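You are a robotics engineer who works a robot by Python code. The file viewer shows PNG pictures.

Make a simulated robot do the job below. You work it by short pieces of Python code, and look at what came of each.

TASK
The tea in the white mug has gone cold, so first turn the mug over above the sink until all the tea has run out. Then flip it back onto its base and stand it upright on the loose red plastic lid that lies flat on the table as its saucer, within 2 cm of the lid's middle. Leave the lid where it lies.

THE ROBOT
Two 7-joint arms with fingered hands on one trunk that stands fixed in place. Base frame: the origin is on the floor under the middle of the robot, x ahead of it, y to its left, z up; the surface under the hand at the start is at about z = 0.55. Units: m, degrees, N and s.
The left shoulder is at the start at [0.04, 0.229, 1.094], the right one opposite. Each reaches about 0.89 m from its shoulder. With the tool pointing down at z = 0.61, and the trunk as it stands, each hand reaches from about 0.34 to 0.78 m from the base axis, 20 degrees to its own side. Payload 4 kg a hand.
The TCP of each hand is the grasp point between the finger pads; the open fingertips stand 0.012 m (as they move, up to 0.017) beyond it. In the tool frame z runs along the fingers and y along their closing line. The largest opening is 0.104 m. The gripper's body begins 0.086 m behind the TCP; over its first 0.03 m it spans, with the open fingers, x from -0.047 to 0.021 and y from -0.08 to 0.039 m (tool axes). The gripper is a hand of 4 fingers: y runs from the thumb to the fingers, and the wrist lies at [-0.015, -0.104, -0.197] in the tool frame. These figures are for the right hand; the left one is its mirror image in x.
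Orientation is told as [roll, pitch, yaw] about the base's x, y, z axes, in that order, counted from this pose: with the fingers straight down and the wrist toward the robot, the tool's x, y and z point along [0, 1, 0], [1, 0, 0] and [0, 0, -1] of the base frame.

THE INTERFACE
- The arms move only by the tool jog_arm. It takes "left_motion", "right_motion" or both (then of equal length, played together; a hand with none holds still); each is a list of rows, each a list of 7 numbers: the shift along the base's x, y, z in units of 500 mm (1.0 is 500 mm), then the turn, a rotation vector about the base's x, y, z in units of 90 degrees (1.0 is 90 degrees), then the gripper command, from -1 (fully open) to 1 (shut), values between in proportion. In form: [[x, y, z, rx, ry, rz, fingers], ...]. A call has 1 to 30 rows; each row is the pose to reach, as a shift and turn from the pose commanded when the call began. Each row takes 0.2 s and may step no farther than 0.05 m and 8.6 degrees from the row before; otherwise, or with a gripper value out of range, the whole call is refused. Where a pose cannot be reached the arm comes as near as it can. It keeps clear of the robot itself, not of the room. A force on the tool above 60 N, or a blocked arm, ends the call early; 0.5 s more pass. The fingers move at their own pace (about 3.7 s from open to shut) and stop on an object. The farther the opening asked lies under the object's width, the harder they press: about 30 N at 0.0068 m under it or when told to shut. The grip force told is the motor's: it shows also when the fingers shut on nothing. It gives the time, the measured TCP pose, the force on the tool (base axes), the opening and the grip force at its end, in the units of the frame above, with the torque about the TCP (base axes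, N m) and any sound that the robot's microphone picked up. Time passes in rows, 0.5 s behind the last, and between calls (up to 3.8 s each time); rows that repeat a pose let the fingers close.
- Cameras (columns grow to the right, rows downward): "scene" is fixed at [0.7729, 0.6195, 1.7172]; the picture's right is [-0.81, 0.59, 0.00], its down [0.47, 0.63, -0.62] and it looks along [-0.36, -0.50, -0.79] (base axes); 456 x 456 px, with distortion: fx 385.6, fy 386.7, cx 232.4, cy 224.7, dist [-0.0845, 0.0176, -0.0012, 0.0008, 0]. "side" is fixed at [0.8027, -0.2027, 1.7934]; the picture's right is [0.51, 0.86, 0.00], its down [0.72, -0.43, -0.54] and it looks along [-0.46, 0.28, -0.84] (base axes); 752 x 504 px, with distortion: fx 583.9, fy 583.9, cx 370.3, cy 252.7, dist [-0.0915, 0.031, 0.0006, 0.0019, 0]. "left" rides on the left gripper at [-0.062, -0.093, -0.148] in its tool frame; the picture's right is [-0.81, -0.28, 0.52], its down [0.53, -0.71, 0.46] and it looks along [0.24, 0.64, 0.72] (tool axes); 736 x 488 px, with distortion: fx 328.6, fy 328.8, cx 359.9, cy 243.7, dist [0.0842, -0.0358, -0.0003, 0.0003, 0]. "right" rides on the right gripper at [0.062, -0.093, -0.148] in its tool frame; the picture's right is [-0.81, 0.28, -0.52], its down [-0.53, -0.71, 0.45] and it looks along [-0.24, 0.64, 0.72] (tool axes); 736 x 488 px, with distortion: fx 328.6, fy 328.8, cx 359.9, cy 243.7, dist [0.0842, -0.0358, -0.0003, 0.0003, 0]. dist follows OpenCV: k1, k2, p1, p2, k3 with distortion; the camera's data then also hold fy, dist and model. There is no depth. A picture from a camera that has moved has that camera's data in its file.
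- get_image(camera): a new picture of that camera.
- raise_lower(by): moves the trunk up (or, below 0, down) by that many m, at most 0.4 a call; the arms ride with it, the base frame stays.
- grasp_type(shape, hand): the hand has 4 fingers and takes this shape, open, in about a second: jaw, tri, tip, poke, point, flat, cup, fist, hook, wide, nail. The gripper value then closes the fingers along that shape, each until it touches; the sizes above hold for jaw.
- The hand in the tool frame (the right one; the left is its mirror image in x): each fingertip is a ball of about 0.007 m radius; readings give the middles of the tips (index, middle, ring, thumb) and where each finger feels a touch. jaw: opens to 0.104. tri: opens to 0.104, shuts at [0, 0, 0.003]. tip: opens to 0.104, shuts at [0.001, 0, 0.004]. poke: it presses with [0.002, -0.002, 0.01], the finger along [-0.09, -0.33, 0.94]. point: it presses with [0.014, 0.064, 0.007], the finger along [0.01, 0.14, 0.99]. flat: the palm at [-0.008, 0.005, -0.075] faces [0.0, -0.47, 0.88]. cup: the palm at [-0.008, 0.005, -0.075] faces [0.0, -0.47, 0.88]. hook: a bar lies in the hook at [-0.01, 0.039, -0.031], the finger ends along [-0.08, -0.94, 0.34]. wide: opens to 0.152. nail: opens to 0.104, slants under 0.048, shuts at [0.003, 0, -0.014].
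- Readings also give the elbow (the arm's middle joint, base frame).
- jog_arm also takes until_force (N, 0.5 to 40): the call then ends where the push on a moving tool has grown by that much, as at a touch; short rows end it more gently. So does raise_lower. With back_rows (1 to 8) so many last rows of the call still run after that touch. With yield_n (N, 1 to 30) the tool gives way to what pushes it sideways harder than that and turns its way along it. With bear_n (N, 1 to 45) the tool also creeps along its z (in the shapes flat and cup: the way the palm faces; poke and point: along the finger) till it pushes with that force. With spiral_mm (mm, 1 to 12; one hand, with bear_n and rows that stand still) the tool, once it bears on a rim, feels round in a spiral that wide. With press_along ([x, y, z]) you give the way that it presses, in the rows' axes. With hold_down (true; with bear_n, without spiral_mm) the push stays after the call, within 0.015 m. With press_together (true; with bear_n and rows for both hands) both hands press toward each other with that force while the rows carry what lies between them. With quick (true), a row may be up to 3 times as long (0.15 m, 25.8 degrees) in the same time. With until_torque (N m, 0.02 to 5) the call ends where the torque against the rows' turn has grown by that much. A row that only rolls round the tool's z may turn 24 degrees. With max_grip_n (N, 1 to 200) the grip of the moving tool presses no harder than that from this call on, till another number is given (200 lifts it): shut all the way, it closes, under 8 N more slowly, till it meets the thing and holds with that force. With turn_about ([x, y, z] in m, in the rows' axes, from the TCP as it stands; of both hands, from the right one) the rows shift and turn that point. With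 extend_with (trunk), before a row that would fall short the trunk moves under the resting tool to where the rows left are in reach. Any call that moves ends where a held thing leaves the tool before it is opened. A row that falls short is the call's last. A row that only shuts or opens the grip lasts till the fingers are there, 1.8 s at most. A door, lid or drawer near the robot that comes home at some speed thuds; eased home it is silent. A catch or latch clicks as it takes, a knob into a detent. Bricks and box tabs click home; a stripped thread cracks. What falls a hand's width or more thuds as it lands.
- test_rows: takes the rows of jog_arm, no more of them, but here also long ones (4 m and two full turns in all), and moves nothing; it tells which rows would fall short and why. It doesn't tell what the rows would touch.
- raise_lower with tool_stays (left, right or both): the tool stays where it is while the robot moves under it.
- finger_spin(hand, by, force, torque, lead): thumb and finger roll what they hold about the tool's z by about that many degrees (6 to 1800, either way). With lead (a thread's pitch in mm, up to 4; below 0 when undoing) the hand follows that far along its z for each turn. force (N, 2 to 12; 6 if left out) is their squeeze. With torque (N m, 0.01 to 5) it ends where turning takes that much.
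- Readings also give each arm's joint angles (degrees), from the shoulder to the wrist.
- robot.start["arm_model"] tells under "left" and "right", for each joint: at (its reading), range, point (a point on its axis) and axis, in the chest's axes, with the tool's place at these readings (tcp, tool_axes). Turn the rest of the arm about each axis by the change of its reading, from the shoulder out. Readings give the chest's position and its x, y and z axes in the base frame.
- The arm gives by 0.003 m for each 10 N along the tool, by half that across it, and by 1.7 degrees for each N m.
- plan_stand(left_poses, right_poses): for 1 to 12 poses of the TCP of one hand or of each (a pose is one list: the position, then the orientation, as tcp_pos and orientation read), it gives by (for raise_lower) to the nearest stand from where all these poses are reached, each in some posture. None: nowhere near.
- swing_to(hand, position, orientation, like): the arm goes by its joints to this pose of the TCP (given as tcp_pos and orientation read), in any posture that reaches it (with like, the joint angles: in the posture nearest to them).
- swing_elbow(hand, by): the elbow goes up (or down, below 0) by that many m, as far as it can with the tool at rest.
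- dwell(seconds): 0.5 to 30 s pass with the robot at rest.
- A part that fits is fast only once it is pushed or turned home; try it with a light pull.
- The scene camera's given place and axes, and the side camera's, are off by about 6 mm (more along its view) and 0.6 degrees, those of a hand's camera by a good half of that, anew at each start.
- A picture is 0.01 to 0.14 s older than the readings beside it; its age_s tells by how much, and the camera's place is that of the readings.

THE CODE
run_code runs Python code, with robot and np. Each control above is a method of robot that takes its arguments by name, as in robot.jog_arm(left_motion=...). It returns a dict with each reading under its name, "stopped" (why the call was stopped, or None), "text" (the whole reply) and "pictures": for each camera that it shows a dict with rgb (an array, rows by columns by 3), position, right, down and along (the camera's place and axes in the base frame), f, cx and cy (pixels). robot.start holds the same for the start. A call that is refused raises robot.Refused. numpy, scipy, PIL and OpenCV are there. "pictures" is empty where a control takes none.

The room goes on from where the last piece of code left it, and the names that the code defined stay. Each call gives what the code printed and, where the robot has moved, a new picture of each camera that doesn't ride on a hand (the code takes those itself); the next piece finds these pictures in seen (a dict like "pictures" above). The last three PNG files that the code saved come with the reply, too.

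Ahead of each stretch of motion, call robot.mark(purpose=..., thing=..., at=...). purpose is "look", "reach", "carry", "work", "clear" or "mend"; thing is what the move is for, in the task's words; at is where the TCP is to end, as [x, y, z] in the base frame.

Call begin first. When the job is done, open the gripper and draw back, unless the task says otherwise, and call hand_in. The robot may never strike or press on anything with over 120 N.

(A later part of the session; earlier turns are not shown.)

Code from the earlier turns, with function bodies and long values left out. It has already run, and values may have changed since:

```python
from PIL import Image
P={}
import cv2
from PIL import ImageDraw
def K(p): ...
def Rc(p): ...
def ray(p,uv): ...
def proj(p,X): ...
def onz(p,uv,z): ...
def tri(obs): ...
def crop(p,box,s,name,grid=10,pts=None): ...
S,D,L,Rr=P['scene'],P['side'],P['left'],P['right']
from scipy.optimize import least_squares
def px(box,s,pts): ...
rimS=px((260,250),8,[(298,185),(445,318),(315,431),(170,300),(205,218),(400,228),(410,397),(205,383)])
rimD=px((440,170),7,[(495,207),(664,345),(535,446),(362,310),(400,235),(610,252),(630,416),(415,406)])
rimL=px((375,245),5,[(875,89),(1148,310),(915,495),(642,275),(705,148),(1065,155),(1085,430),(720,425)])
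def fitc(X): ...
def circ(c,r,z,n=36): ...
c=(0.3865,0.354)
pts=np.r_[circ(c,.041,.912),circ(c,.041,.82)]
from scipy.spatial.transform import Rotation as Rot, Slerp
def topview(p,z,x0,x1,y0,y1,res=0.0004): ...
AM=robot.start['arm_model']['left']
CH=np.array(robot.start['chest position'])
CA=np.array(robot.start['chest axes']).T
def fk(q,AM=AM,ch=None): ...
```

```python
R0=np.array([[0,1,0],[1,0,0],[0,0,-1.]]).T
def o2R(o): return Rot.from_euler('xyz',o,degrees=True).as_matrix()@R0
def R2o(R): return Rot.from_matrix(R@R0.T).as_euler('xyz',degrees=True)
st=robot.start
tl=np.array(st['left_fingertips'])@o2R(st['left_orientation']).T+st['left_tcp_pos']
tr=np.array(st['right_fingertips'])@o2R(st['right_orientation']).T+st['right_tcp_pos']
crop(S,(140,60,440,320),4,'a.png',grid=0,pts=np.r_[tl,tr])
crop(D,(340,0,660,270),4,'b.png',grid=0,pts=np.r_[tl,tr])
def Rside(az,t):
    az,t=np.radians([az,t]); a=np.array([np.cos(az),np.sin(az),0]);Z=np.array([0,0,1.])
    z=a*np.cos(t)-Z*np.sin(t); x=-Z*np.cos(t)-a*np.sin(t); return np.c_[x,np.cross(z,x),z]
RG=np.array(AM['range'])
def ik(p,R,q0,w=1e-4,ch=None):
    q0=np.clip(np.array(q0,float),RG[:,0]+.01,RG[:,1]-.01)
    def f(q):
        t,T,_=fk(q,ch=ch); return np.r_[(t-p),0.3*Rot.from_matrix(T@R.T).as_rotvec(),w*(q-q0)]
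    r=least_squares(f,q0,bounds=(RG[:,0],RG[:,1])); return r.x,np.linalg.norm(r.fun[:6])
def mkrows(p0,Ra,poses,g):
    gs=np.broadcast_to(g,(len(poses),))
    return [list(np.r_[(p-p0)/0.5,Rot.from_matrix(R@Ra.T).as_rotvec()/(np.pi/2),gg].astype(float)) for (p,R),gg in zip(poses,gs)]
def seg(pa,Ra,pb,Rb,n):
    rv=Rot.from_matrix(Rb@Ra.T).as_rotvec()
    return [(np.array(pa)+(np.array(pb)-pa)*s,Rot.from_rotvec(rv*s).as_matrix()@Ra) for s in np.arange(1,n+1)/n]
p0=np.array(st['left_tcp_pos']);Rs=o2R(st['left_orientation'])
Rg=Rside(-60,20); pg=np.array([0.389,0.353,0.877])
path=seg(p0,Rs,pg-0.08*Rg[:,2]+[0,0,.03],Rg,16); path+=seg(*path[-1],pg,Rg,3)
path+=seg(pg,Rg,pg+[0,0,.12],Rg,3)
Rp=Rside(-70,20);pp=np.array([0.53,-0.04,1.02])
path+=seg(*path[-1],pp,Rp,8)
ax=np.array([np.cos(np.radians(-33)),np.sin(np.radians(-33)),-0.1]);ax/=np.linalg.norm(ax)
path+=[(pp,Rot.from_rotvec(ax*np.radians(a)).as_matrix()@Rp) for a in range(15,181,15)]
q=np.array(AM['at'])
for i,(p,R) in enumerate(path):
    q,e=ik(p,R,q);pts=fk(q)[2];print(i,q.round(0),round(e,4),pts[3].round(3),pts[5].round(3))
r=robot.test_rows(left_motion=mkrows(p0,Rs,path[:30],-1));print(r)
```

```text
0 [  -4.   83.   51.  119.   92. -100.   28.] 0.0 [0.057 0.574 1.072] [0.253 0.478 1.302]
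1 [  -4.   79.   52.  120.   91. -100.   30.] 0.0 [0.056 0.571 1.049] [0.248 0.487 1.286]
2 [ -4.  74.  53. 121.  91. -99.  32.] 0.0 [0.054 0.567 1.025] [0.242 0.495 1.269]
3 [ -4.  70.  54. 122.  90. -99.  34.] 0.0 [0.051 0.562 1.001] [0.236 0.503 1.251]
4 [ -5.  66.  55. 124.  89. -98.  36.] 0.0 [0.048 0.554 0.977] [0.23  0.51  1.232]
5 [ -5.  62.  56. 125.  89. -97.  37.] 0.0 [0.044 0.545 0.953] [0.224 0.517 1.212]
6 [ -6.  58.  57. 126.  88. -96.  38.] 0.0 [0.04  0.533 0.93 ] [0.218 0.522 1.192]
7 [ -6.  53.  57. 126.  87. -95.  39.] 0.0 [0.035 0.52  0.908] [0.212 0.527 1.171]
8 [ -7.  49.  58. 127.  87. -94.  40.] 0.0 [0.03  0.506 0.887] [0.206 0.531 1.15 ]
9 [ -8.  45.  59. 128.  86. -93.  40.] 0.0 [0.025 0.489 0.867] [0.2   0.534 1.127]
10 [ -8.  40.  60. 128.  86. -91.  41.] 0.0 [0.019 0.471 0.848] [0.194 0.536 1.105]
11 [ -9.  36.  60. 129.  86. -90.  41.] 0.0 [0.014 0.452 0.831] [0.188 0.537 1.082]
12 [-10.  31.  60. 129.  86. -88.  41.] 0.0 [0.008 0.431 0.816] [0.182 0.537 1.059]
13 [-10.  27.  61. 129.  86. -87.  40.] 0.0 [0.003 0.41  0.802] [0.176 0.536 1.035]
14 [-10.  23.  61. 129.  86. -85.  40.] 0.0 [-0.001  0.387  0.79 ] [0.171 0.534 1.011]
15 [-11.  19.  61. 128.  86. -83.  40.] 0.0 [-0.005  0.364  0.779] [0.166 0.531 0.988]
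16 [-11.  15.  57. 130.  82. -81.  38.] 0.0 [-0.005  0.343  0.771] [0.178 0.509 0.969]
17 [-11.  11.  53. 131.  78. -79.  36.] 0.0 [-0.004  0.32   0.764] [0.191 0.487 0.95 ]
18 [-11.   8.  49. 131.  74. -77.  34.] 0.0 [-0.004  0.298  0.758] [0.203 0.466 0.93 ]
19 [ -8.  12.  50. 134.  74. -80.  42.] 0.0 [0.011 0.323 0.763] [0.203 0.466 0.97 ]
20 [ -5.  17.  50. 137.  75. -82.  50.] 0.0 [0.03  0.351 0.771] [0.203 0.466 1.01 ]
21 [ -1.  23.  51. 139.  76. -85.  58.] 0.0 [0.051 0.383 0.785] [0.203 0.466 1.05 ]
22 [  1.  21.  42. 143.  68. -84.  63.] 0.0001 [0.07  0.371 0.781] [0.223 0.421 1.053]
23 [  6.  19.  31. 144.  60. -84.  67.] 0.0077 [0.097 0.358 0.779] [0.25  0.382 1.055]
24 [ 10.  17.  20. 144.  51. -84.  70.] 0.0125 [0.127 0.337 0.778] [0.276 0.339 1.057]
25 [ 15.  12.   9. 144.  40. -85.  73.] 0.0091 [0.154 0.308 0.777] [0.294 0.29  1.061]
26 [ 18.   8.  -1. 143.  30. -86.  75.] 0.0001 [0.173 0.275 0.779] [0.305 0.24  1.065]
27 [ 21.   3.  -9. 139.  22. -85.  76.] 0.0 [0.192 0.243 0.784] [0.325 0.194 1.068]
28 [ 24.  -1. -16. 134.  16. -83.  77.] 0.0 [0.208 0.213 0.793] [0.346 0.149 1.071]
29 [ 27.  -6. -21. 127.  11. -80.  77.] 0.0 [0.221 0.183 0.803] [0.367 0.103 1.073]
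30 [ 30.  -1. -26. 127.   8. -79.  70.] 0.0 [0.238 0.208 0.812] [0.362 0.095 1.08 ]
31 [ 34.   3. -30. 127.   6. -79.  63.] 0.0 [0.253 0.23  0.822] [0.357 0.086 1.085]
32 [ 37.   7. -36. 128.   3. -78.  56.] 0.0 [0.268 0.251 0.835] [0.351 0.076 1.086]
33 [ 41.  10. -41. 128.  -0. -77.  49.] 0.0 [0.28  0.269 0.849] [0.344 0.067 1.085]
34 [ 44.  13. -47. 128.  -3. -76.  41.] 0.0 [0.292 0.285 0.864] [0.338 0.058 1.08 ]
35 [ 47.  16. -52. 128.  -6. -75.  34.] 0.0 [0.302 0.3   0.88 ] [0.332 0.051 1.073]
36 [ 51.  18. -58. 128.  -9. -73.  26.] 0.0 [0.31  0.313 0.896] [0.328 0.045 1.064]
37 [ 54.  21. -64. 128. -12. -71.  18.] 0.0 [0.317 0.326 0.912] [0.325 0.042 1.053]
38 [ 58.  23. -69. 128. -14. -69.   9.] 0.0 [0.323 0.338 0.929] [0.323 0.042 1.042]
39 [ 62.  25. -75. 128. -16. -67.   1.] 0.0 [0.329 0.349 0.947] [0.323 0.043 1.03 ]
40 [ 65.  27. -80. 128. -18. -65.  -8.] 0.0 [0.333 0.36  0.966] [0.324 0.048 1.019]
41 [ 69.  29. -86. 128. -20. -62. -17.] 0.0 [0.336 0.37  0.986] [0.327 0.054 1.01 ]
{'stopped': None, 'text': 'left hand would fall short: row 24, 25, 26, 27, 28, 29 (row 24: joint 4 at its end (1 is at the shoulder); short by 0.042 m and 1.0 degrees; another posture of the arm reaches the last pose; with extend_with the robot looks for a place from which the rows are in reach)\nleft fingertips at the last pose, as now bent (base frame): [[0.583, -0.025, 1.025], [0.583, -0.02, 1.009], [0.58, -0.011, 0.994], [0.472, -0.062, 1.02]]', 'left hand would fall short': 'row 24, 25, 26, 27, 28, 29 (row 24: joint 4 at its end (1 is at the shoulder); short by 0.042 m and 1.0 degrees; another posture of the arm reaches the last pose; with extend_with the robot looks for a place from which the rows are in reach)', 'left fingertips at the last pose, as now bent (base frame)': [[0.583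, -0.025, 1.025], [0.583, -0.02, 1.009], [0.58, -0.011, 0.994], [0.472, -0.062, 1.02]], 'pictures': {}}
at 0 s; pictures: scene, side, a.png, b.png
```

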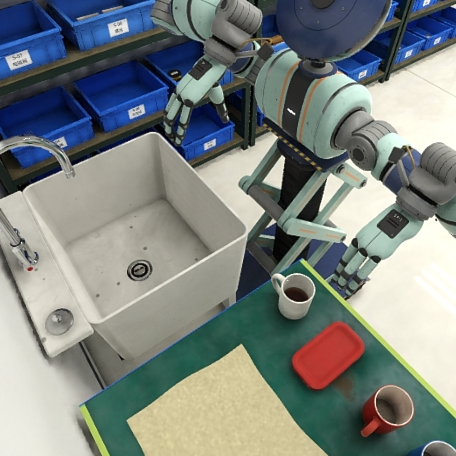

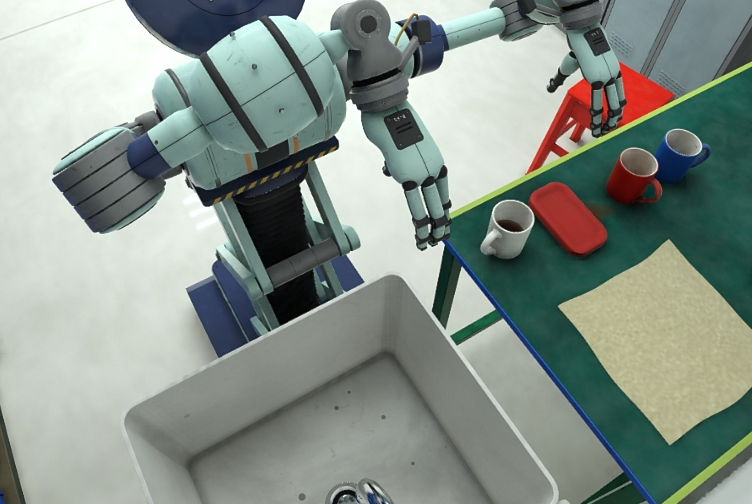

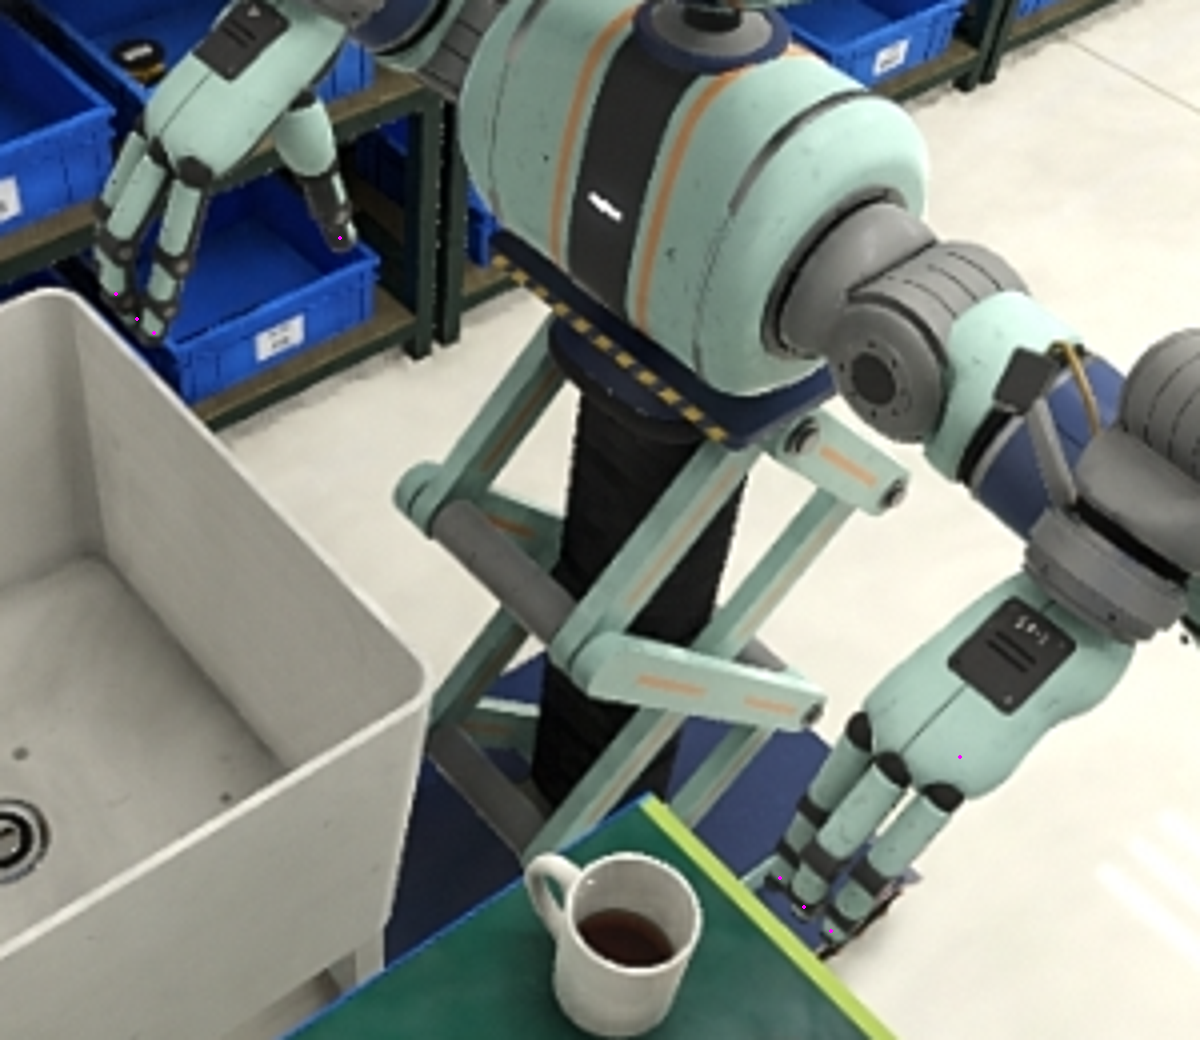

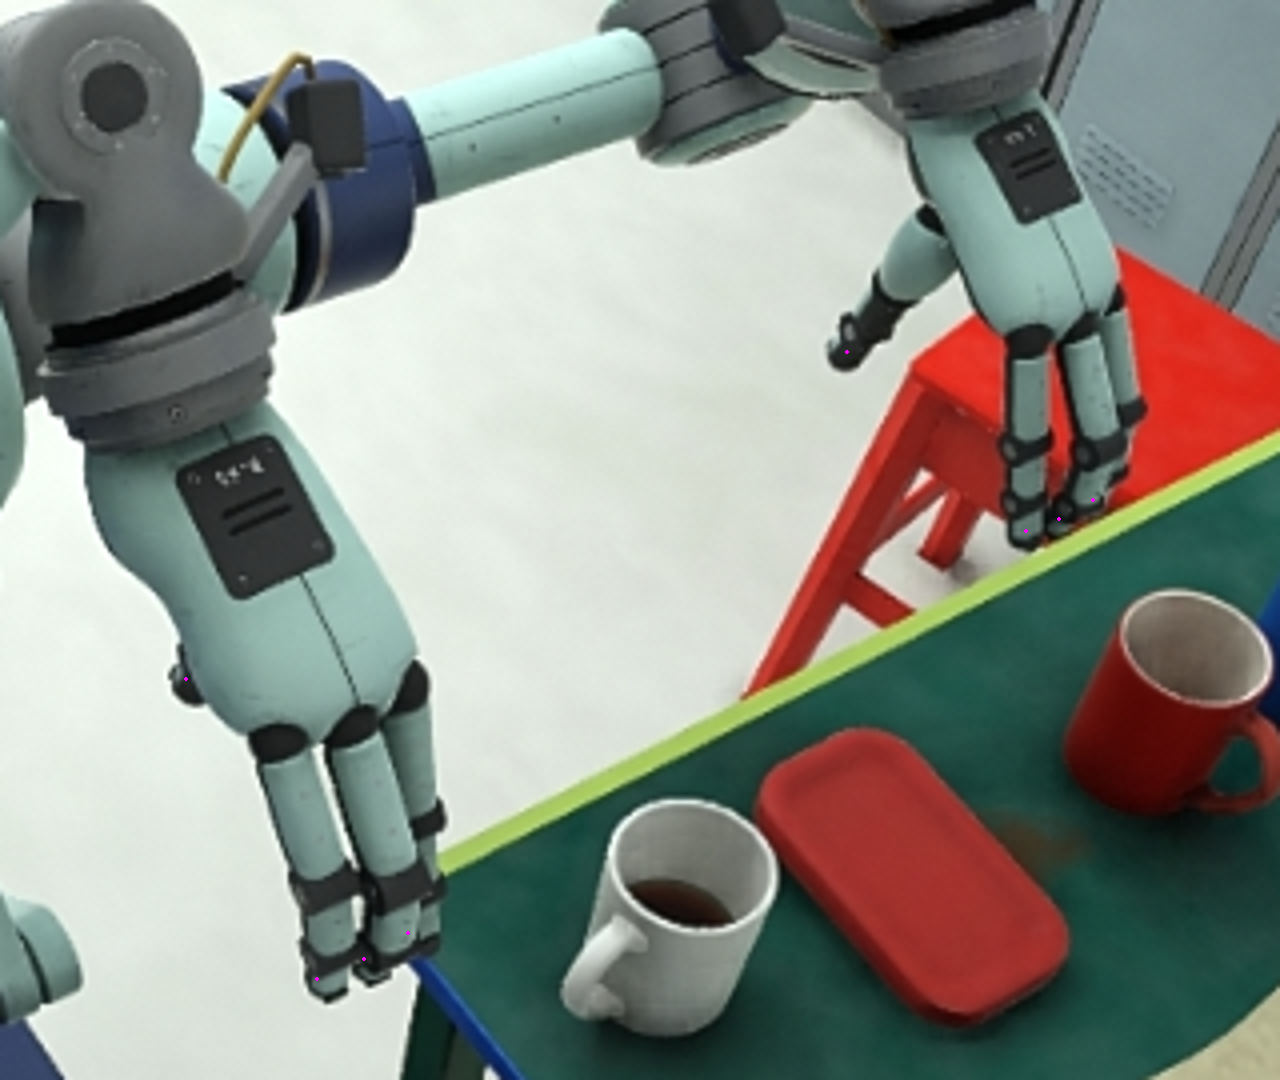

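```python
def sim(path,q,ch,every=2):
    out=[]
    for i,(p,R) in enumerate(path):
        q,e=ik(p-np.array([0.012,0,-0.005]),R,q,ch=ch);pts=fk(q,ch=ch)[2];out.append(q)
        if i%every==0 or i==len(path)-1 or e>1e-3: print(i,q.round(0),round(e,4),'el',pts[3].round(3),'f',pts[4].round(3),'wr',pts[5].round(3))
    return q
q=np.array(AM['at'])
for dz in np.linspace(0,0.18,7):
    q,e=ik(fk(AM['at'])[0],fk(AM['at'])[1],q,ch=CH+[0,0,dz])
print(q,e,fk(q,ch=CH+[0,0,.18])[2][3])
qq=sim(path,q,CH+[0,0,.18])
print('ride along')
path2=seg(p0+[0,0,.18],Rs,pg-0.08*Rg[:,2]+[0,0,.03],Rg,16)+path[16:]
qq=sim(path2,np.array(AM['at']),CH+[0,0,.18])
Rl=Rside(-30,20);pl=np.array([0.41,0.5,0.89])
poses=[list(np.r_[p,R2o(R)]) for p,R in [path[18],path[21],path[24],path[26],path[29],path[35],path[41],(pl,Rl)]]
print(robot.plan_stand(left_poses=poses)['text'])
```

```text
[-14.8454  57.1036  49.4864 133.8497  70.6386 -97.8548  16.6304] 2.4519784691843943e-05 [0.016  0.5308 1.1072]
0 [-15.  54.  49. 133.  71. -96.  17.] 0.0 el [0.012 0.522 1.093] f [0.094 0.527 1.159] wr [0.241 0.478 1.307]
2 [-16.  47.  50. 132.  71. -93.  17.] 0.0 el [-0.002  0.496  1.059] f [0.08  0.514 1.122] wr [0.23  0.495 1.274]
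4 [-17.  39.  51. 130.  72. -90.  17.] 0.0 el [-0.016  0.466  1.029] f [0.065 0.498 1.087] wr [0.218 0.51  1.237]
6 [-18.  32.  52. 128.  73. -87.  16.] 0.0 el [-0.028  0.433  1.003] f [0.051 0.479 1.055] wr [0.206 0.522 1.197]
8 [-18.  25.  53. 125.  76. -84.  15.] 0.0 el [-0.038  0.399  0.983] f [0.04  0.457 1.025] wr [0.194 0.531 1.155]
10 [-18.  19.  54. 122.  78. -81.  13.] 0.0 el [-0.044  0.365  0.967] f [0.03  0.433 0.998] wr [0.182 0.536 1.11 ]
12 [-18.  13.  54. 118.  81. -78.  11.] 0.0 el [-0.046  0.332  0.956] f [0.023 0.409 0.973] wr [0.17  0.537 1.064]
14 [-18.   8.  55. 113.  85. -76.   8.] 0.0 el [-0.046  0.302  0.947] f [0.019 0.385 0.951] wr [0.159 0.534 1.016]
16 [-16.   3.  52. 110.  84. -74.   5.] 0.0 el [-0.039  0.27   0.94 ] f [0.025 0.353 0.931] wr [0.166 0.509 0.974]
18 [-15.  -3.  47. 107.  80. -70.  -0.] 0.0 el [-0.027  0.236  0.935] f [0.042 0.313 0.915] wr [0.191 0.466 0.935]
20 [-15.  -0.  48. 120.  77. -73.  15.] 0.0 el [-0.028  0.251  0.936] f [0.044 0.328 0.942] wr [0.191 0.466 1.015]
22 [-13.  -2.  43. 130.  69. -74.  25.] 0.0 el [-0.015  0.238  0.933] f [0.063 0.305 0.955] wr [0.211 0.421 1.058]
24 [-10. -11.  28. 134.  53. -72.  27.] 0.0 el [0.007 0.177 0.934] f [0.095 0.23  0.958] wr [0.252 0.33  1.064]
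26 [ -7. -20.  14. 132.  37. -69.  27.] 0.0 el [0.028 0.116 0.948] f [0.124 0.153 0.97 ] wr [0.293 0.24  1.07 ]
28 [ -4. -23.  -1. 124.  24. -60.  33.] 0.0001 el [0.046 0.094 0.956] f [0.148 0.105 0.978] wr [0.334 0.149 1.075]
30 [ -1. -19. -12. 119.  13. -53.  32.] 0.0 el [0.064 0.11  0.951] f [0.165 0.097 0.977] wr [0.35  0.095 1.085]
32 [  0. -12. -21. 120.   2. -47.  19.] 0.0 el [0.07  0.148 0.939] f [0.166 0.118 0.971] wr [0.339 0.076 1.091]
34 [  2.  -5. -29. 120. -10. -41.   7.] 0.0 el [0.079 0.186 0.933] f [0.168 0.138 0.965] wr [0.326 0.058 1.085]
36 [  5.   2. -37. 119. -22. -36.  -5.] 0.0 el [0.092 0.223 0.932] f [0.173 0.161 0.958] wr [0.316 0.045 1.069]
38 [  8.   9. -44. 116. -33. -31. -16.] 0.0 el [0.11  0.261 0.937] f [0.184 0.188 0.954] wr [0.311 0.042 1.047]
40 [ 13.  16. -51. 114. -42. -28. -29.] 0.0 el [0.136 0.301 0.95 ] f [0.202 0.219 0.956] wr [0.312 0.048 1.024]
41 [ 17.  20. -55. 113. -45. -28. -36.] 0.0 el [0.152 0.321 0.96 ] f [0.215 0.236 0.96 ] wr [0.315 0.054 1.015]
ride along
0 [  -3.   80.   53.  121.   91. -103.   28.] 0.0 el [0.056 0.572 1.237] f [0.122 0.561 1.318] wr [0.241 0.478 1.476]
2 [  -5.   68.   55.  125.   88. -102.   31.] 0.0 el [0.048 0.558 1.168] f [0.114 0.557 1.251] wr [0.23  0.495 1.42 ]
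4 [ -8.  56.  56. 128.  84. -99.  31.] 0.0 el [0.034 0.53  1.104] f [0.1   0.543 1.185] wr [0.218 0.51  1.361]
6 [-11.  45.  57. 129.  82. -96.  29.] 0.0 el [0.014 0.489 1.048] f [0.082 0.519 1.123] wr [0.206 0.522 1.298]
8 [-13.  33.  57. 129.  80. -91.  26.] 0.0 el [-0.006  0.44   1.005] f [0.063 0.487 1.069] wr [0.194 0.531 1.233]
10 [-15.  23.  57. 126.  80. -87.  21.] 0.0 el [-0.023  0.388  0.974] f [0.046 0.452 1.023] wr [0.182 0.536 1.166]
12 [-16.  14.  57. 121.  81. -83.  16.] 0.0 el [-0.033  0.339  0.955] f [0.034 0.416 0.984] wr [0.17  0.537 1.097]
14 [-16.   7.  57. 114.  84. -80.  10.] 0.0 el [-0.035  0.298  0.944] f [0.027 0.383 0.952] wr [0.159 0.534 1.028]
16 [-14.   1.  54. 110.  83. -76.   5.] 0.0 el [-0.028  0.262  0.937] f [0.033 0.347 0.929] wr [0.166 0.509 0.974]
18 [-13.  -4.  49. 107.  78. -72.  -1.] 0.0 el [-0.017  0.227  0.933] f [0.049 0.306 0.913] wr [0.191 0.466 0.935]
20 [-13.  -2.  50. 120.  76. -76.  14.] 0.0 el [-0.017  0.241  0.933] f [0.052 0.32  0.94 ] wr [0.191 0.466 1.015]
22 [-11.  -4.  44. 130.  68. -76.  24.] 0.0 el [-0.004  0.226  0.931] f [0.071 0.296 0.954] wr [0.211 0.421 1.058]
24 [ -9. -13.  30. 134.  53. -74.  25.] 0.0 el [0.015 0.164 0.936] f [0.101 0.22  0.959] wr [0.252 0.33  1.064]
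26 [ -7. -23.  16. 132.  37. -70.  24.] 0.0 el [0.032 0.102 0.953] f [0.127 0.144 0.973] wr [0.293 0.24  1.07 ]
28 [ -4. -23.  -1. 124.  24. -60.  33.] 0.0001 el [0.046 0.094 0.956] f [0.148 0.105 0.978] wr [0.334 0.149 1.075]
30 [ -1. -19. -12. 119.  13. -53.  32.] 0.0 el [0.064 0.11  0.951] f [0.165 0.097 0.977] wr [0.35  0.095 1.085]
32 [  0. -12. -21. 120.   2. -47.  19.] 0.0 el [0.07  0.148 0.939] f [0.166 0.118 0.971] wr [0.339 0.076 1.091]
34 [  2.  -5. -29. 120. -10. -41.   7.] 0.0 el [0.079 0.186 0.933] f [0.168 0.138 0.965] wr [0.326 0.058 1.085]
36 [  5.   2. -37. 119. -22. -36.  -5.] 0.0 el [0.092 0.223 0.932] f [0.173 0.161 0.958] wr [0.316 0.045 1.069]
38 [  8.   9. -44. 116. -33. -31. -16.] 0.0 el [0.11  0.261 0.937] f [0.184 0.188 0.954] wr [0.311 0.042 1.047]
40 [ 13.  16. -51. 114. -42. -28. -29.] 0.0 el [0.136 0.301 0.95 ] f [0.202 0.219 0.956] wr [0.312 0.048 1.024]
41 [ 17.  20. -55. 113. -45. -28. -36.] 0.0 el [0.152 0.321 0.96 ] f [0.215 0.236 0.96 ] wr [0.315 0.054 1.015]
by: 0.1
at 0 s; pictures: scene, side
```

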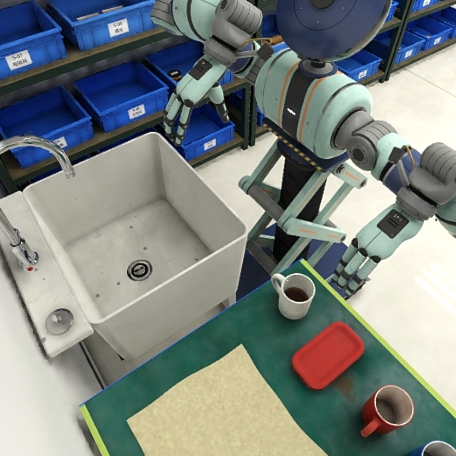

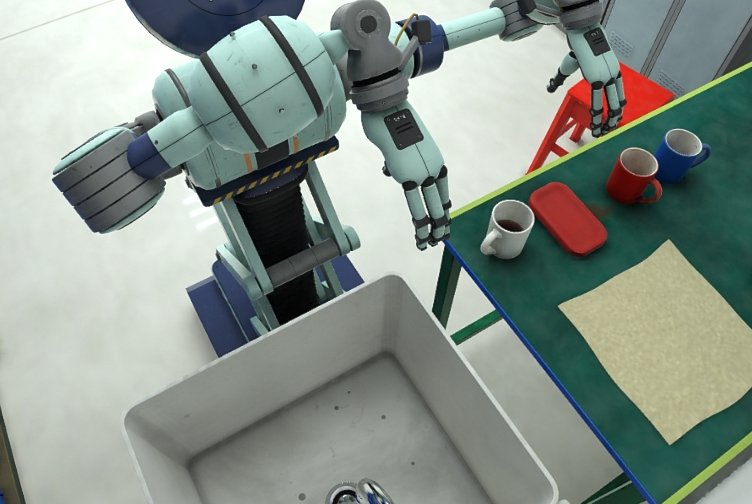

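```python
robot.mark(purpose='reach',thing='white mug',at=[0.389,0.352,0.877])
r=robot.raise_lower(by=0.18,tool_stays='left');print(r['text'])
cur=r
p0=np.array(r['left_tcp_pos']);Rs=o2R(r['left_orientation'])
```

```text
t: 3.3
left_tcp_pos: [0.3626, 0.4547, 1.1181]
left_orientation: [0.1, 0.2, 0.1]
left_force: [0.9, 0.3, -0.6]
left_wrist_torque: [0.0, 0.0, 0.01]
left_opening: 0.1034
left_gripper_force: 0.0
left_shape: jaw
left_fingertips: [[-0.0062, 0.0573, 0.0029], [0.0109, 0.0588, 0.0036], [0.0273, 0.06, 0.0001], [-0.0004, -0.0594, 0.0023]]
left_joint angles: [-16.2, 57.2, 49.8, 133.8, 70.5, -96.9, 16.6]
left_elbow: [0.0086, 0.5299, 1.1088]
right_tcp_pos: [0.4482, 0.0688, 1.3993]
right_orientation: [-0.1, 0.0, -0.2]
right_force: [0.1, -0.2, -0.2]
right_wrist_torque: [0.0, -0.02, -0.01]
right_opening: 0.1035
right_gripper_force: 0.0
right_shape: jaw
right_fingertips: [[0.0058, 0.0583, 0.0032], [-0.0103, 0.0587, 0.0045], [-0.0281, 0.0598, 0.0001], [-0.0003, -0.0593, 0.0018]]
right_joint angles: [130.8, 8.0, -79.5, 88.2, -87.2, 101.1, -99.2]
right_elbow: [0.2985, -0.2465, 1.5052]
trunk travel left (down, up): [-0.479, 0.028]
chest position: [0.0167, -0.0001, 1.275]
chest axes: [[0.9999, 0.0, -0.0133], [0.0, 1.0, -0.0001], [0.0133, 0.0001, 0.9999]]
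at 3 s; pictures: scene, side
```

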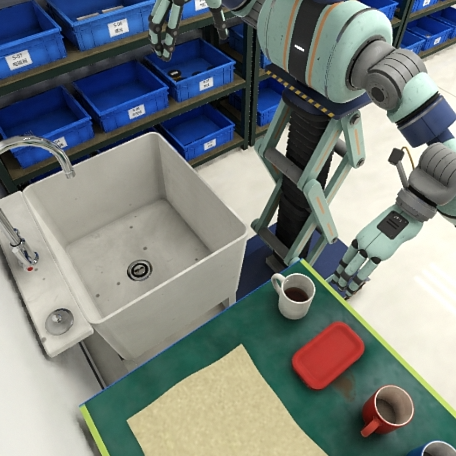

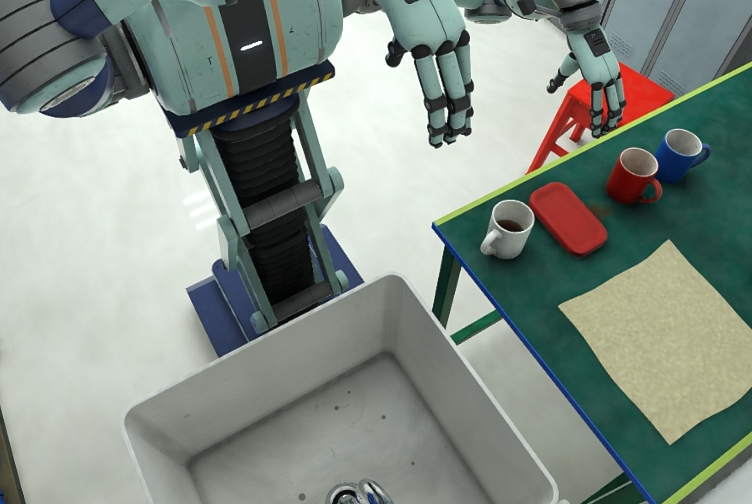

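```python
def pour_axis(az,dn=0.0):
    a=np.array([np.cos(np.radians(az)),np.sin(np.radians(az)),-dn]);return a/np.linalg.norm(a)
def full(azg,t,azp,pp,azl,axoff=37,dn=0.1,amax=170):
    Rg=Rside(azg,t);pg=np.array([0.389,0.353,0.877]);pp=np.array(pp)
    Rp=Rside(azp,t);Rl=Rside(azl,t)
    ax=pour_axis(azp+axoff,dn)
    T=lambda a:(pp,Rot.from_rotvec(ax*np.radians(a)).as_matrix()@Rp)
    return [(pg-0.08*Rg[:,2]+[0,0,.02],Rg),(pg,Rg),(pg+[0.01,0,.08],Rg),(np.array([0.49,0.2,0.99]),Rside((azg+azp)/2,t)),(pp,Rp),T(60),T(120),T(amax),T(90),T(0),(np.array([0.49,0.25,0.99]),Rside((azl+azp)/2,t)),(np.array([0.41,0.5,0.94]),Rl),(np.array([0.41,0.5,0.888]),Rl)]
for args in [(-60,20,-70,[0.53,-0.04,1.02],-30),(-60,15,-70,[0.53,-0.04,1.02],-30),(-60,15,-80,[0.53,-0.04,1.0],-30),(-50,15,-70,[0.55,-0.02,1.0],-30),(-60,15,-90,[0.52,-0.04,1.0],-30),(-60,15,-60,[0.56,-0.02,1.0],-30)]:
    try:
        r=robot.test_rows(left_motion=mkrows(p0,Rs,full(*args),-1));print(args,r['text'].split('\n')[0])
    except robot.Refused as e: print(args,e)
```

```text
(-60, 20, -70, [0.53, -0.04, 1.02], -30) every row is in reach
(-60, 15, -70, [0.53, -0.04, 1.02], -30) every row is in reach
(-60, 15, -80, [0.53, -0.04, 1.0], -30) every row is in reach
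(-50, 15, -70, [0.55, -0.02, 1.0], -30) every row is in reach
(-60, 15, -90, [0.52, -0.04, 1.0], -30) every row is in reach
(-60, 15, -60, [0.56, -0.02, 1.0], -30) every row is in reach
at 3 s; pictures: scene, side
```

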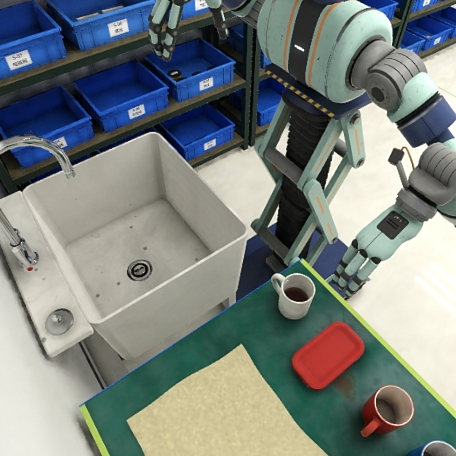

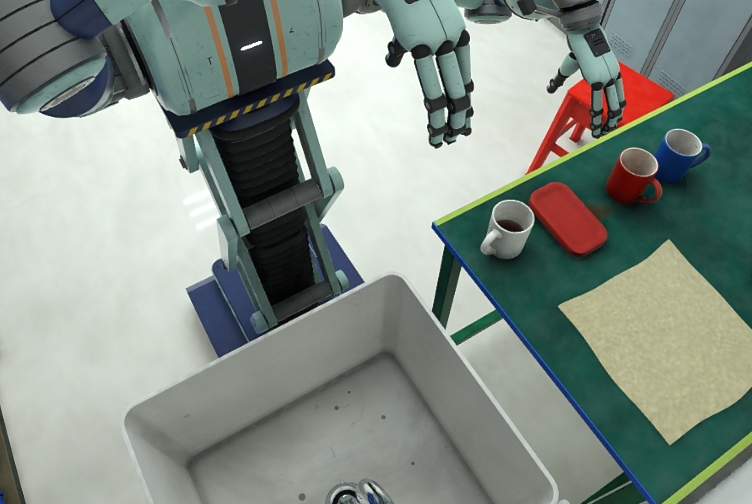

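```python
def ease(n,k=0.3):
    # trapezoid speed profile, n samples in (0,1]
    t=(np.arange(n*20)+.5)/(n*20); v=np.minimum(1,np.minimum(t,1-t)/k); s=np.cumsum(v); s/=s[-1]; return s[19::20]
def bez(ctrl,s):
    c=[np.array(x,float) for x in ctrl]
    while len(c)>1: c=[a*(1-s)+b*s for a,b in zip(c[:-1],c[1:])]
    return c[0]
def slerp(Ra,Rb,s): return Rot.from_rotvec(Rot.from_matrix(Rb@Ra.T).as_rotvec()*s).as_matrix()@Ra
def show(r): print('\n'.join(l for l in r['text'].split('\n') if not l.startswith('right_') and not l.startswith('chest axes')),'\nstopped:',r['stopped'])
cmd=[p0.copy(),Rs.copy()]
def go(poses,g,**kw):
    r=robot.jog_arm(left_motion=mkrows(cmd[0],cmd[1],poses,g),**kw)
    if r['stopped'] is None: cmd[0],cmd[1]=np.array(poses[-1][0]),poses[-1][1]
    else: cmd[0],cmd[1]=np.array(r['left_tcp_pos']),o2R(r['left_orientation'])
    show(r); print('cmd',cmd[0],R2o(cmd[1])); return r
Rg=Rside(-60,18); pg=np.array([0.3895,0.351,0.872])
pre=pg-0.085*Rg[:,2]+[0,0,0.008]
poses=[(bez([p0,(p0+pre)/2+[-0.015,0.02,-0.05],pre],s),slerp(Rs,Rg,s)) for s in ease(14)]
robot.mark(purpose='reach',thing='white mug',at=pg.tolist())
r=go(poses,-1)
L2=robot.get_image(camera='left')['pictures']['left']
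c=(0.388,0.354)
crop(L2,(0,0,736,488),2,'a.png',grid=50,pts=np.r_[circ(c,.0403,.912),circ(c,.039,.82)])
```

```text
t: 7.1
left_tcp_pos: [0.3467, 0.4209, 0.9091]
left_orientation: [-71.6, -0.1, 30.2]
left_force: [-0.2, -0.3, -0.3]
left_wrist_torque: [-0.01, 0.01, -0.02]
left_opening: 0.104
left_gripper_force: 0.1
left_shape: jaw
left_fingertips: [[-0.0062, 0.0573, 0.0029], [0.0109, 0.0588, 0.0036], [0.0273, 0.06, 0.0001], [-0.0004, -0.0594, 0.0023]]
left_joint angles: [-25.5, 11.3, 47.3, 104.8, 98.5, -63.7, -0.1]
left_elbow: [-0.0851, 0.313, 0.9665]
left joints allow a turn about the tool's z of: [150.0, -200.0]
trunk travel left (down, up): [-0.479, 0.028]
chest position: [0.0165, -0.0001, 1.275] 
stopped: None
cmd [0.3491 0.421  0.9063] [-72.   0.  30.]
at 7 s; pictures: scene, side, a.png
```

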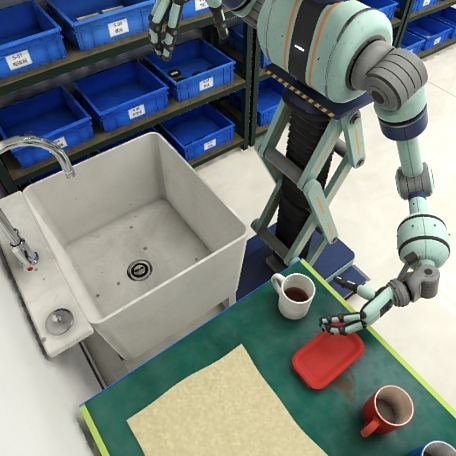

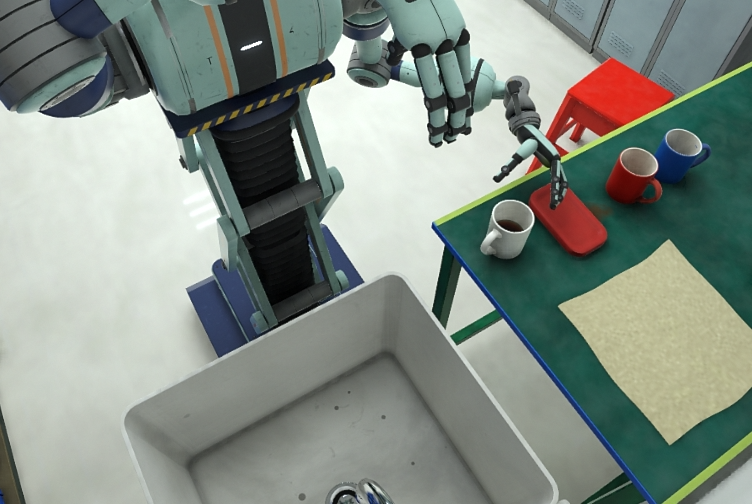

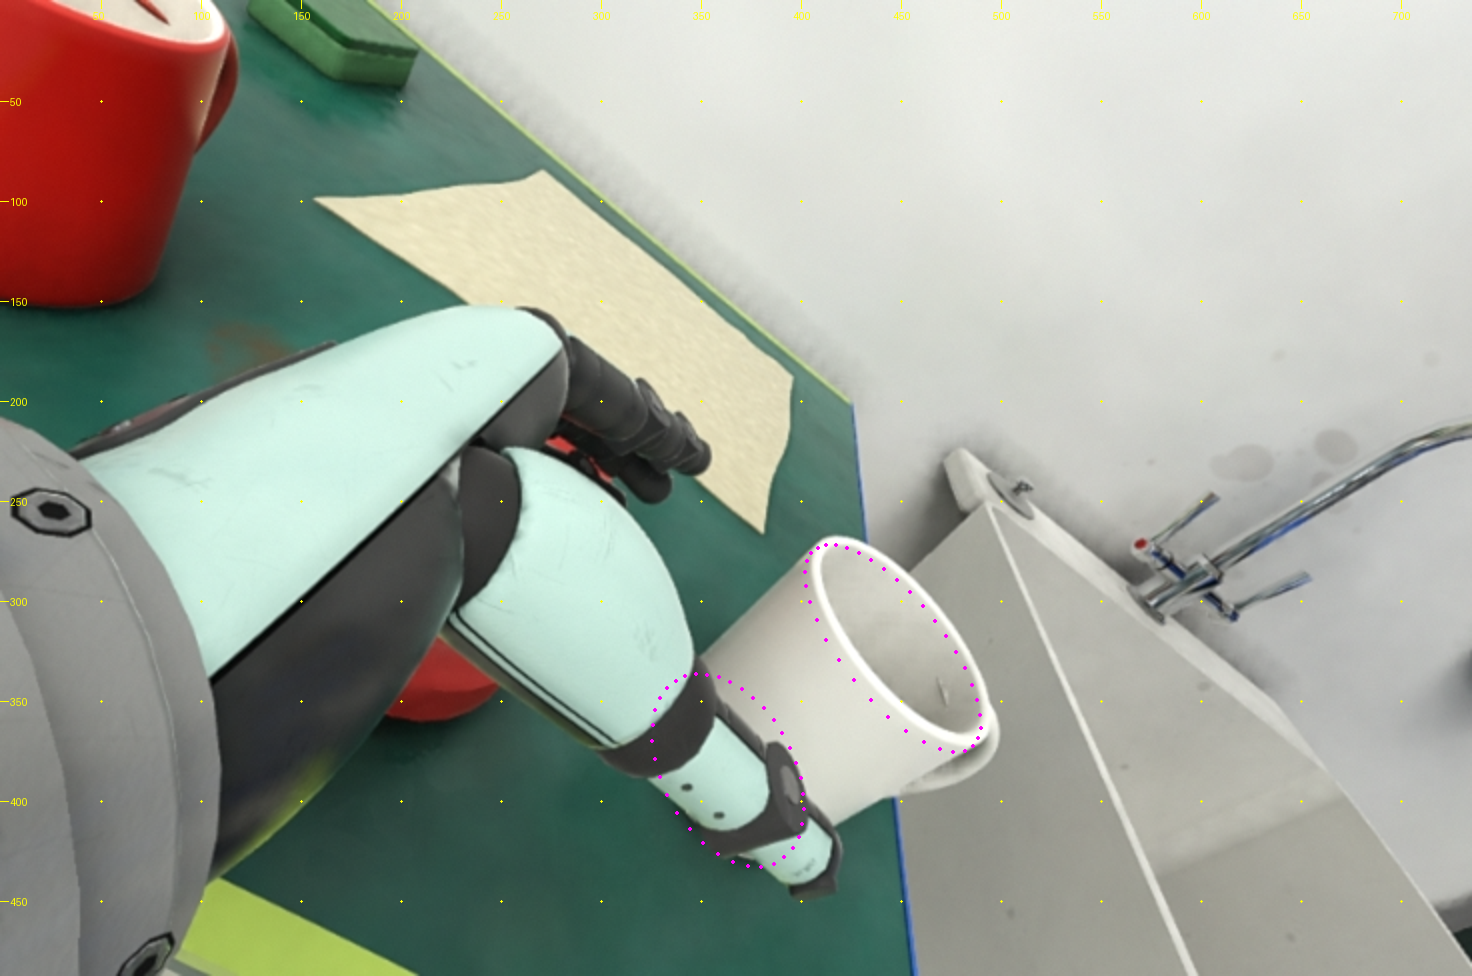

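```python
print(tri([(S,(298,287.8)),(D,(512.7,216.2)),(L,(553.5,303)),(L2,(449.5,319.5))]))
cmd[0]=np.array(r['left_tcp_pos'])
a=cmd[0].copy()
poses=[(bez([a,pg-0.04*Rg[:,2],pg],s),Rg) for s in ease(7)]
r=go(poses,-1)
L3=robot.get_image(camera='left')['pictures']['left']
crop(L3,(0,0,736,488),2,'a.png',grid=50,pts=np.r_[circ(c,.0403,.914),circ(c,.039,.82)])
crop(robot.get_image(camera='side')['pictures']['side'],(440,130,620,280),6,'b.png',grid=0)
crop(robot.get_image(camera='scene')['pictures']['scene'],(260,240,410,400),6,'c.png',grid=0)
```

```text
(array([0.3866, 0.3535, 0.9133]), [0.0019, 0.0018, 0.0028, 0.0008])
t: 8.8
left_tcp_pos: [0.3896, 0.3494, 0.8713]
left_orientation: [-71.8, -0.1, 30.2]
left_force: [0.3, 0.7, 0.4]
left_wrist_torque: [0.0, 0.02, 0.01]
left_opening: 0.104
left_gripper_force: 0.2
left_shape: jaw
left_fingertips: [[-0.0062, 0.0573, 0.0029], [0.0109, 0.0588, 0.0036], [0.0273, 0.06, 0.0001], [-0.0004, -0.0594, 0.0023]]
left_joint angles: [-26.8, 12.1, 31.3, 105.6, 96.8, -47.7, -2.3]
left_elbow: [-0.0865, 0.3168, 0.9638]
left joints allow a turn about the tool's z of: [160.0, -170.0]
trunk travel left (down, up): [-0.479, 0.028]
chest position: [0.0165, 0.0001, 1.2746] 
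stopped: None
cmd [0.3895 0.351  0.872 ] [-72.   0.  30.]
at 9 s; pictures: scene, side, a.png, b.png, c.png
```

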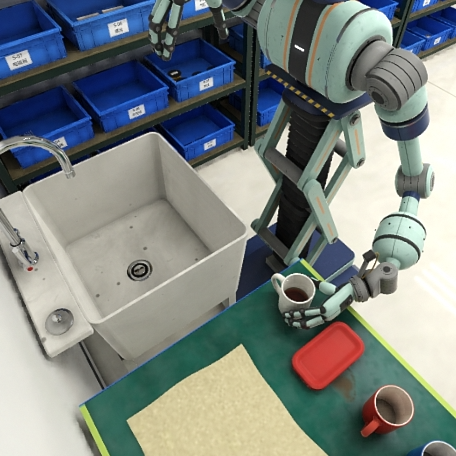

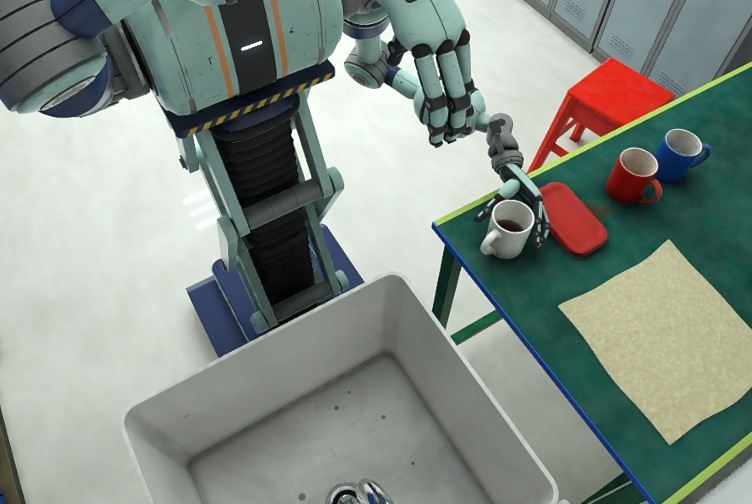

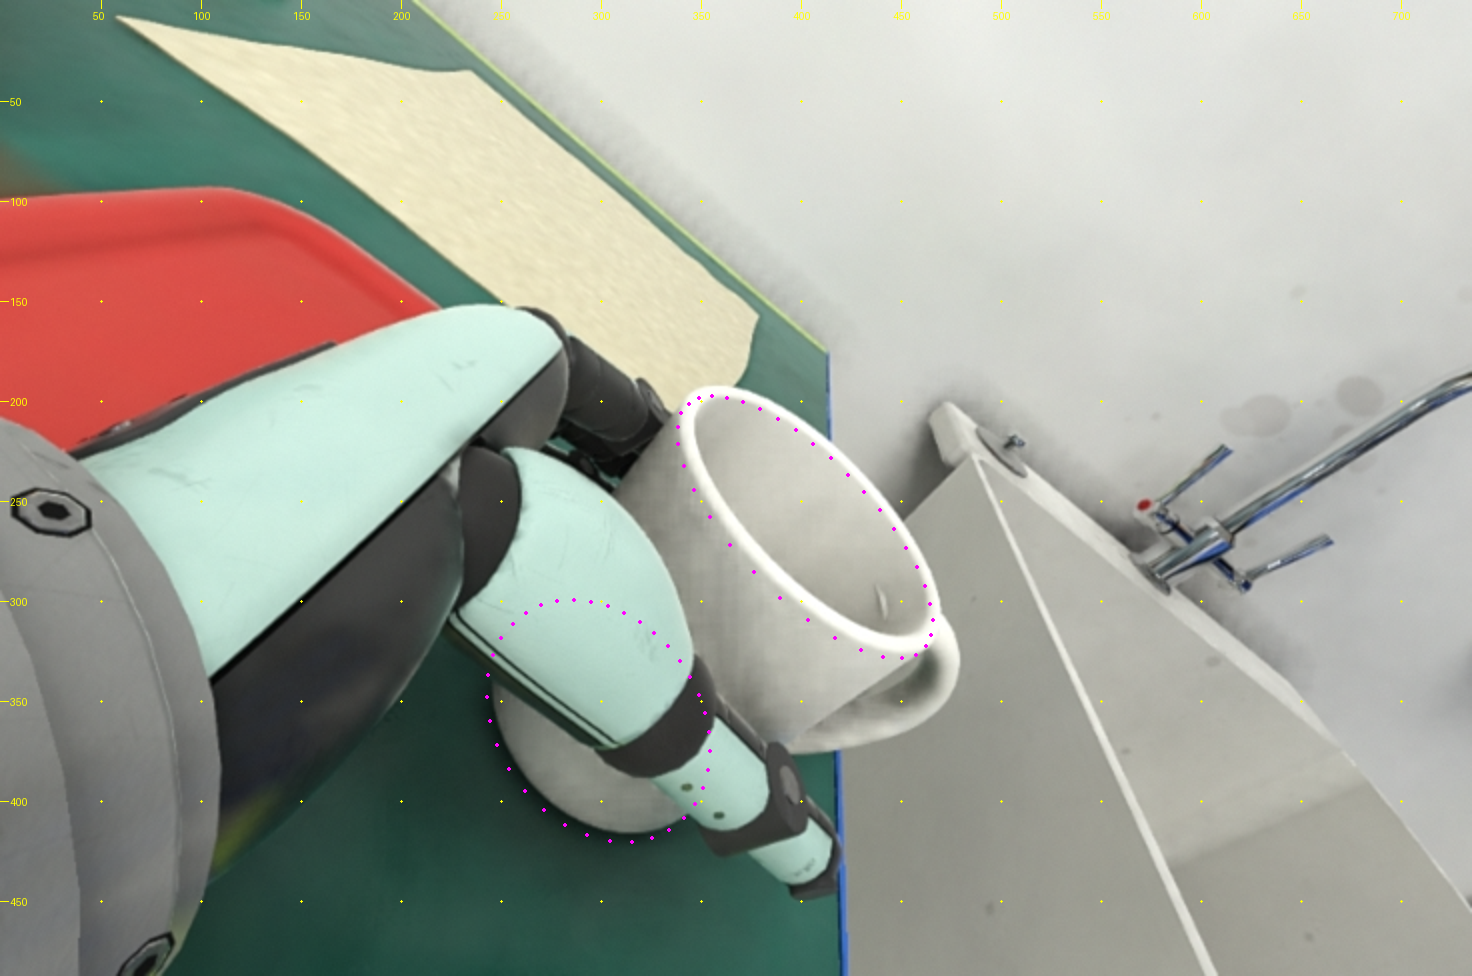

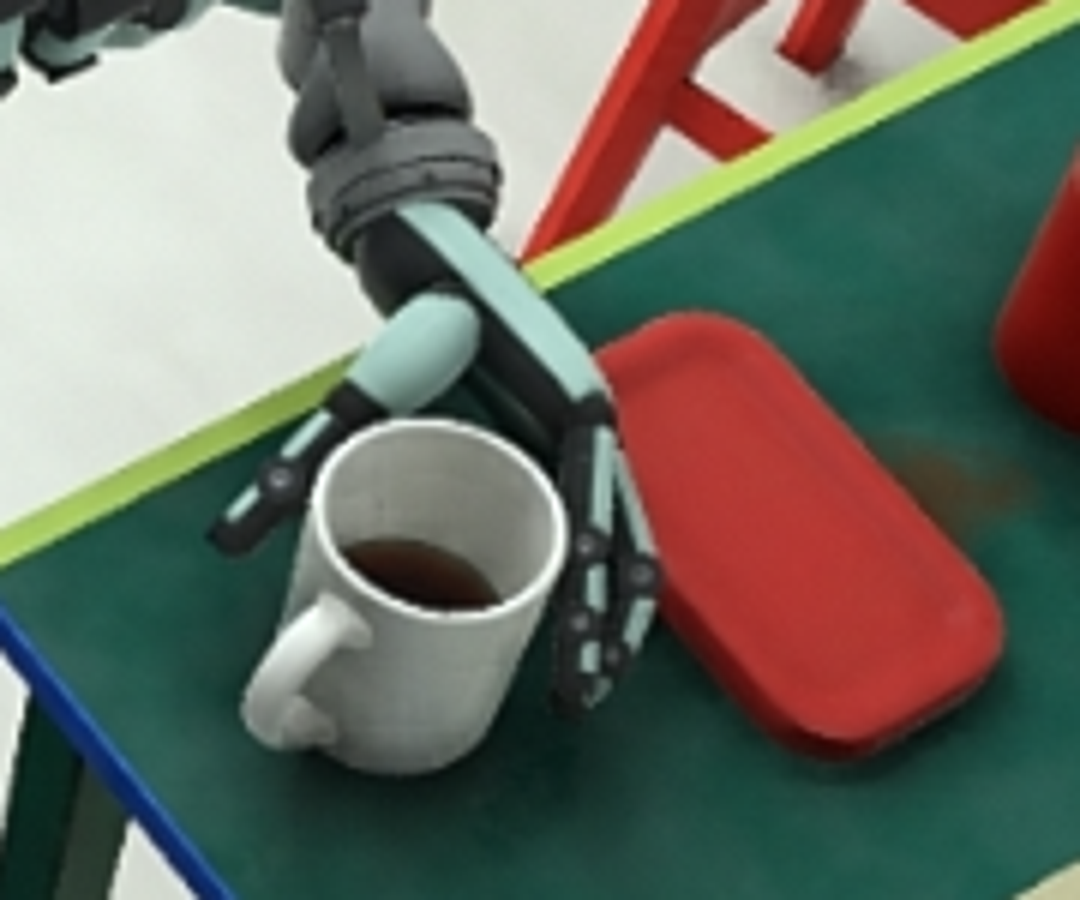

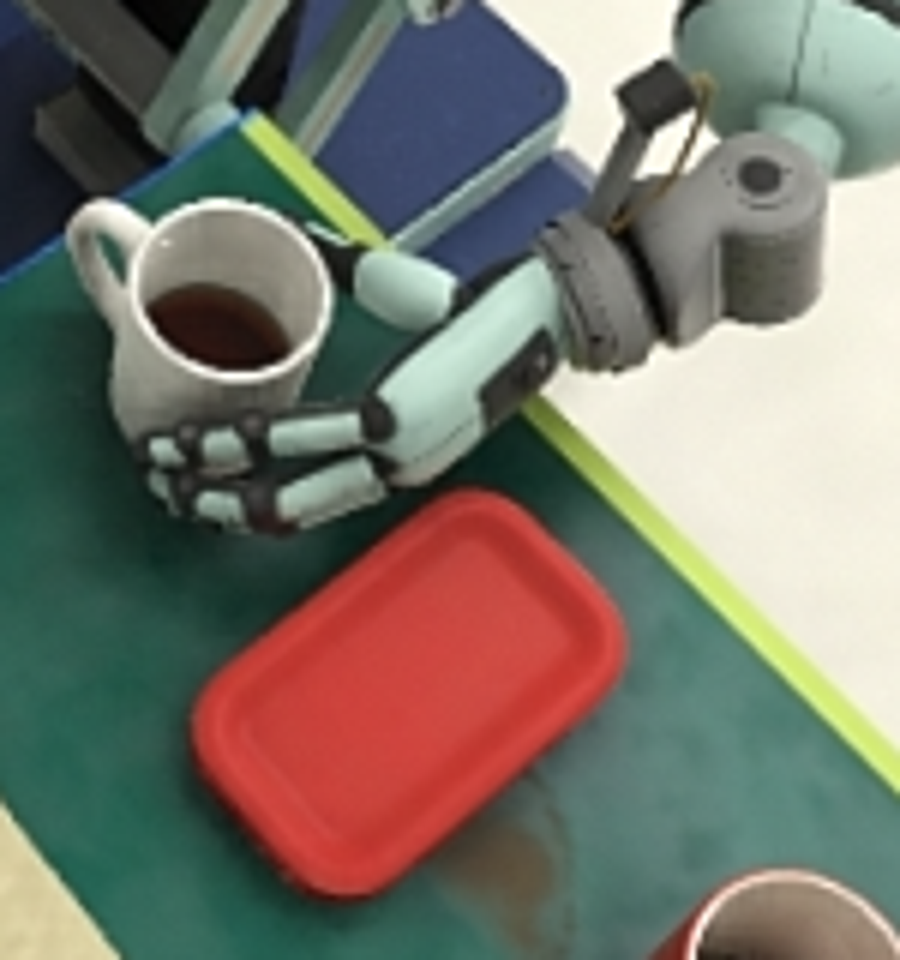

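```python
av=np.array([0.5,-0.866,0])
pg2=pg+0.003*av
r=go([(pg2,Rg)]*2,1)
L4=robot.get_image(camera='left')['pictures']['left']
crop(L4,(0,0,736,488),2,'a.png',grid=50,pts=np.r_[circ(c,.0403,.914),circ(c,.039,.82)])
crop(robot.get_image(camera='side')['pictures']['side'],(440,130,620,280),6,'b.png',grid=0)
crop(robot.get_image(camera='scene')['pictures']['scene'],(260,240,410,400),6,'c.png',grid=0)
```

```text
t: 9.7
left_tcp_pos: [0.3921, 0.3476, 0.8732]
left_orientation: [-71.6, -0.1, 30.2]
left_force: [-0.7, -0.4, 0.3]
left_wrist_torque: [-0.03, 0.01, -0.01]
left_opening: 0.0824
left_gripper_force: 0.1
left_shape: jaw
left_fingertips: [[-0.0057, 0.0474, 0.004], [0.0113, 0.0492, 0.0037], [0.0264, 0.0492, 0.0001], [-0.0002, -0.0491, 0.0035]]
left_joint angles: [-26.7, 11.9, 30.9, 105.7, 96.4, -47.4, -2.1]
left_elbow: [-0.0904, 0.315, 0.9647]
left joints allow a turn about the tool's z of: [160.0, -170.0]
trunk travel left (down, up): [-0.479, 0.028]
chest position: [0.0165, -0.0002, 1.2746] 
stopped: None
cmd [0.391  0.3484 0.872 ] [-72.   0.  30.]
at 10 s; pictures: scene, side, a.png, b.png, c.png
```

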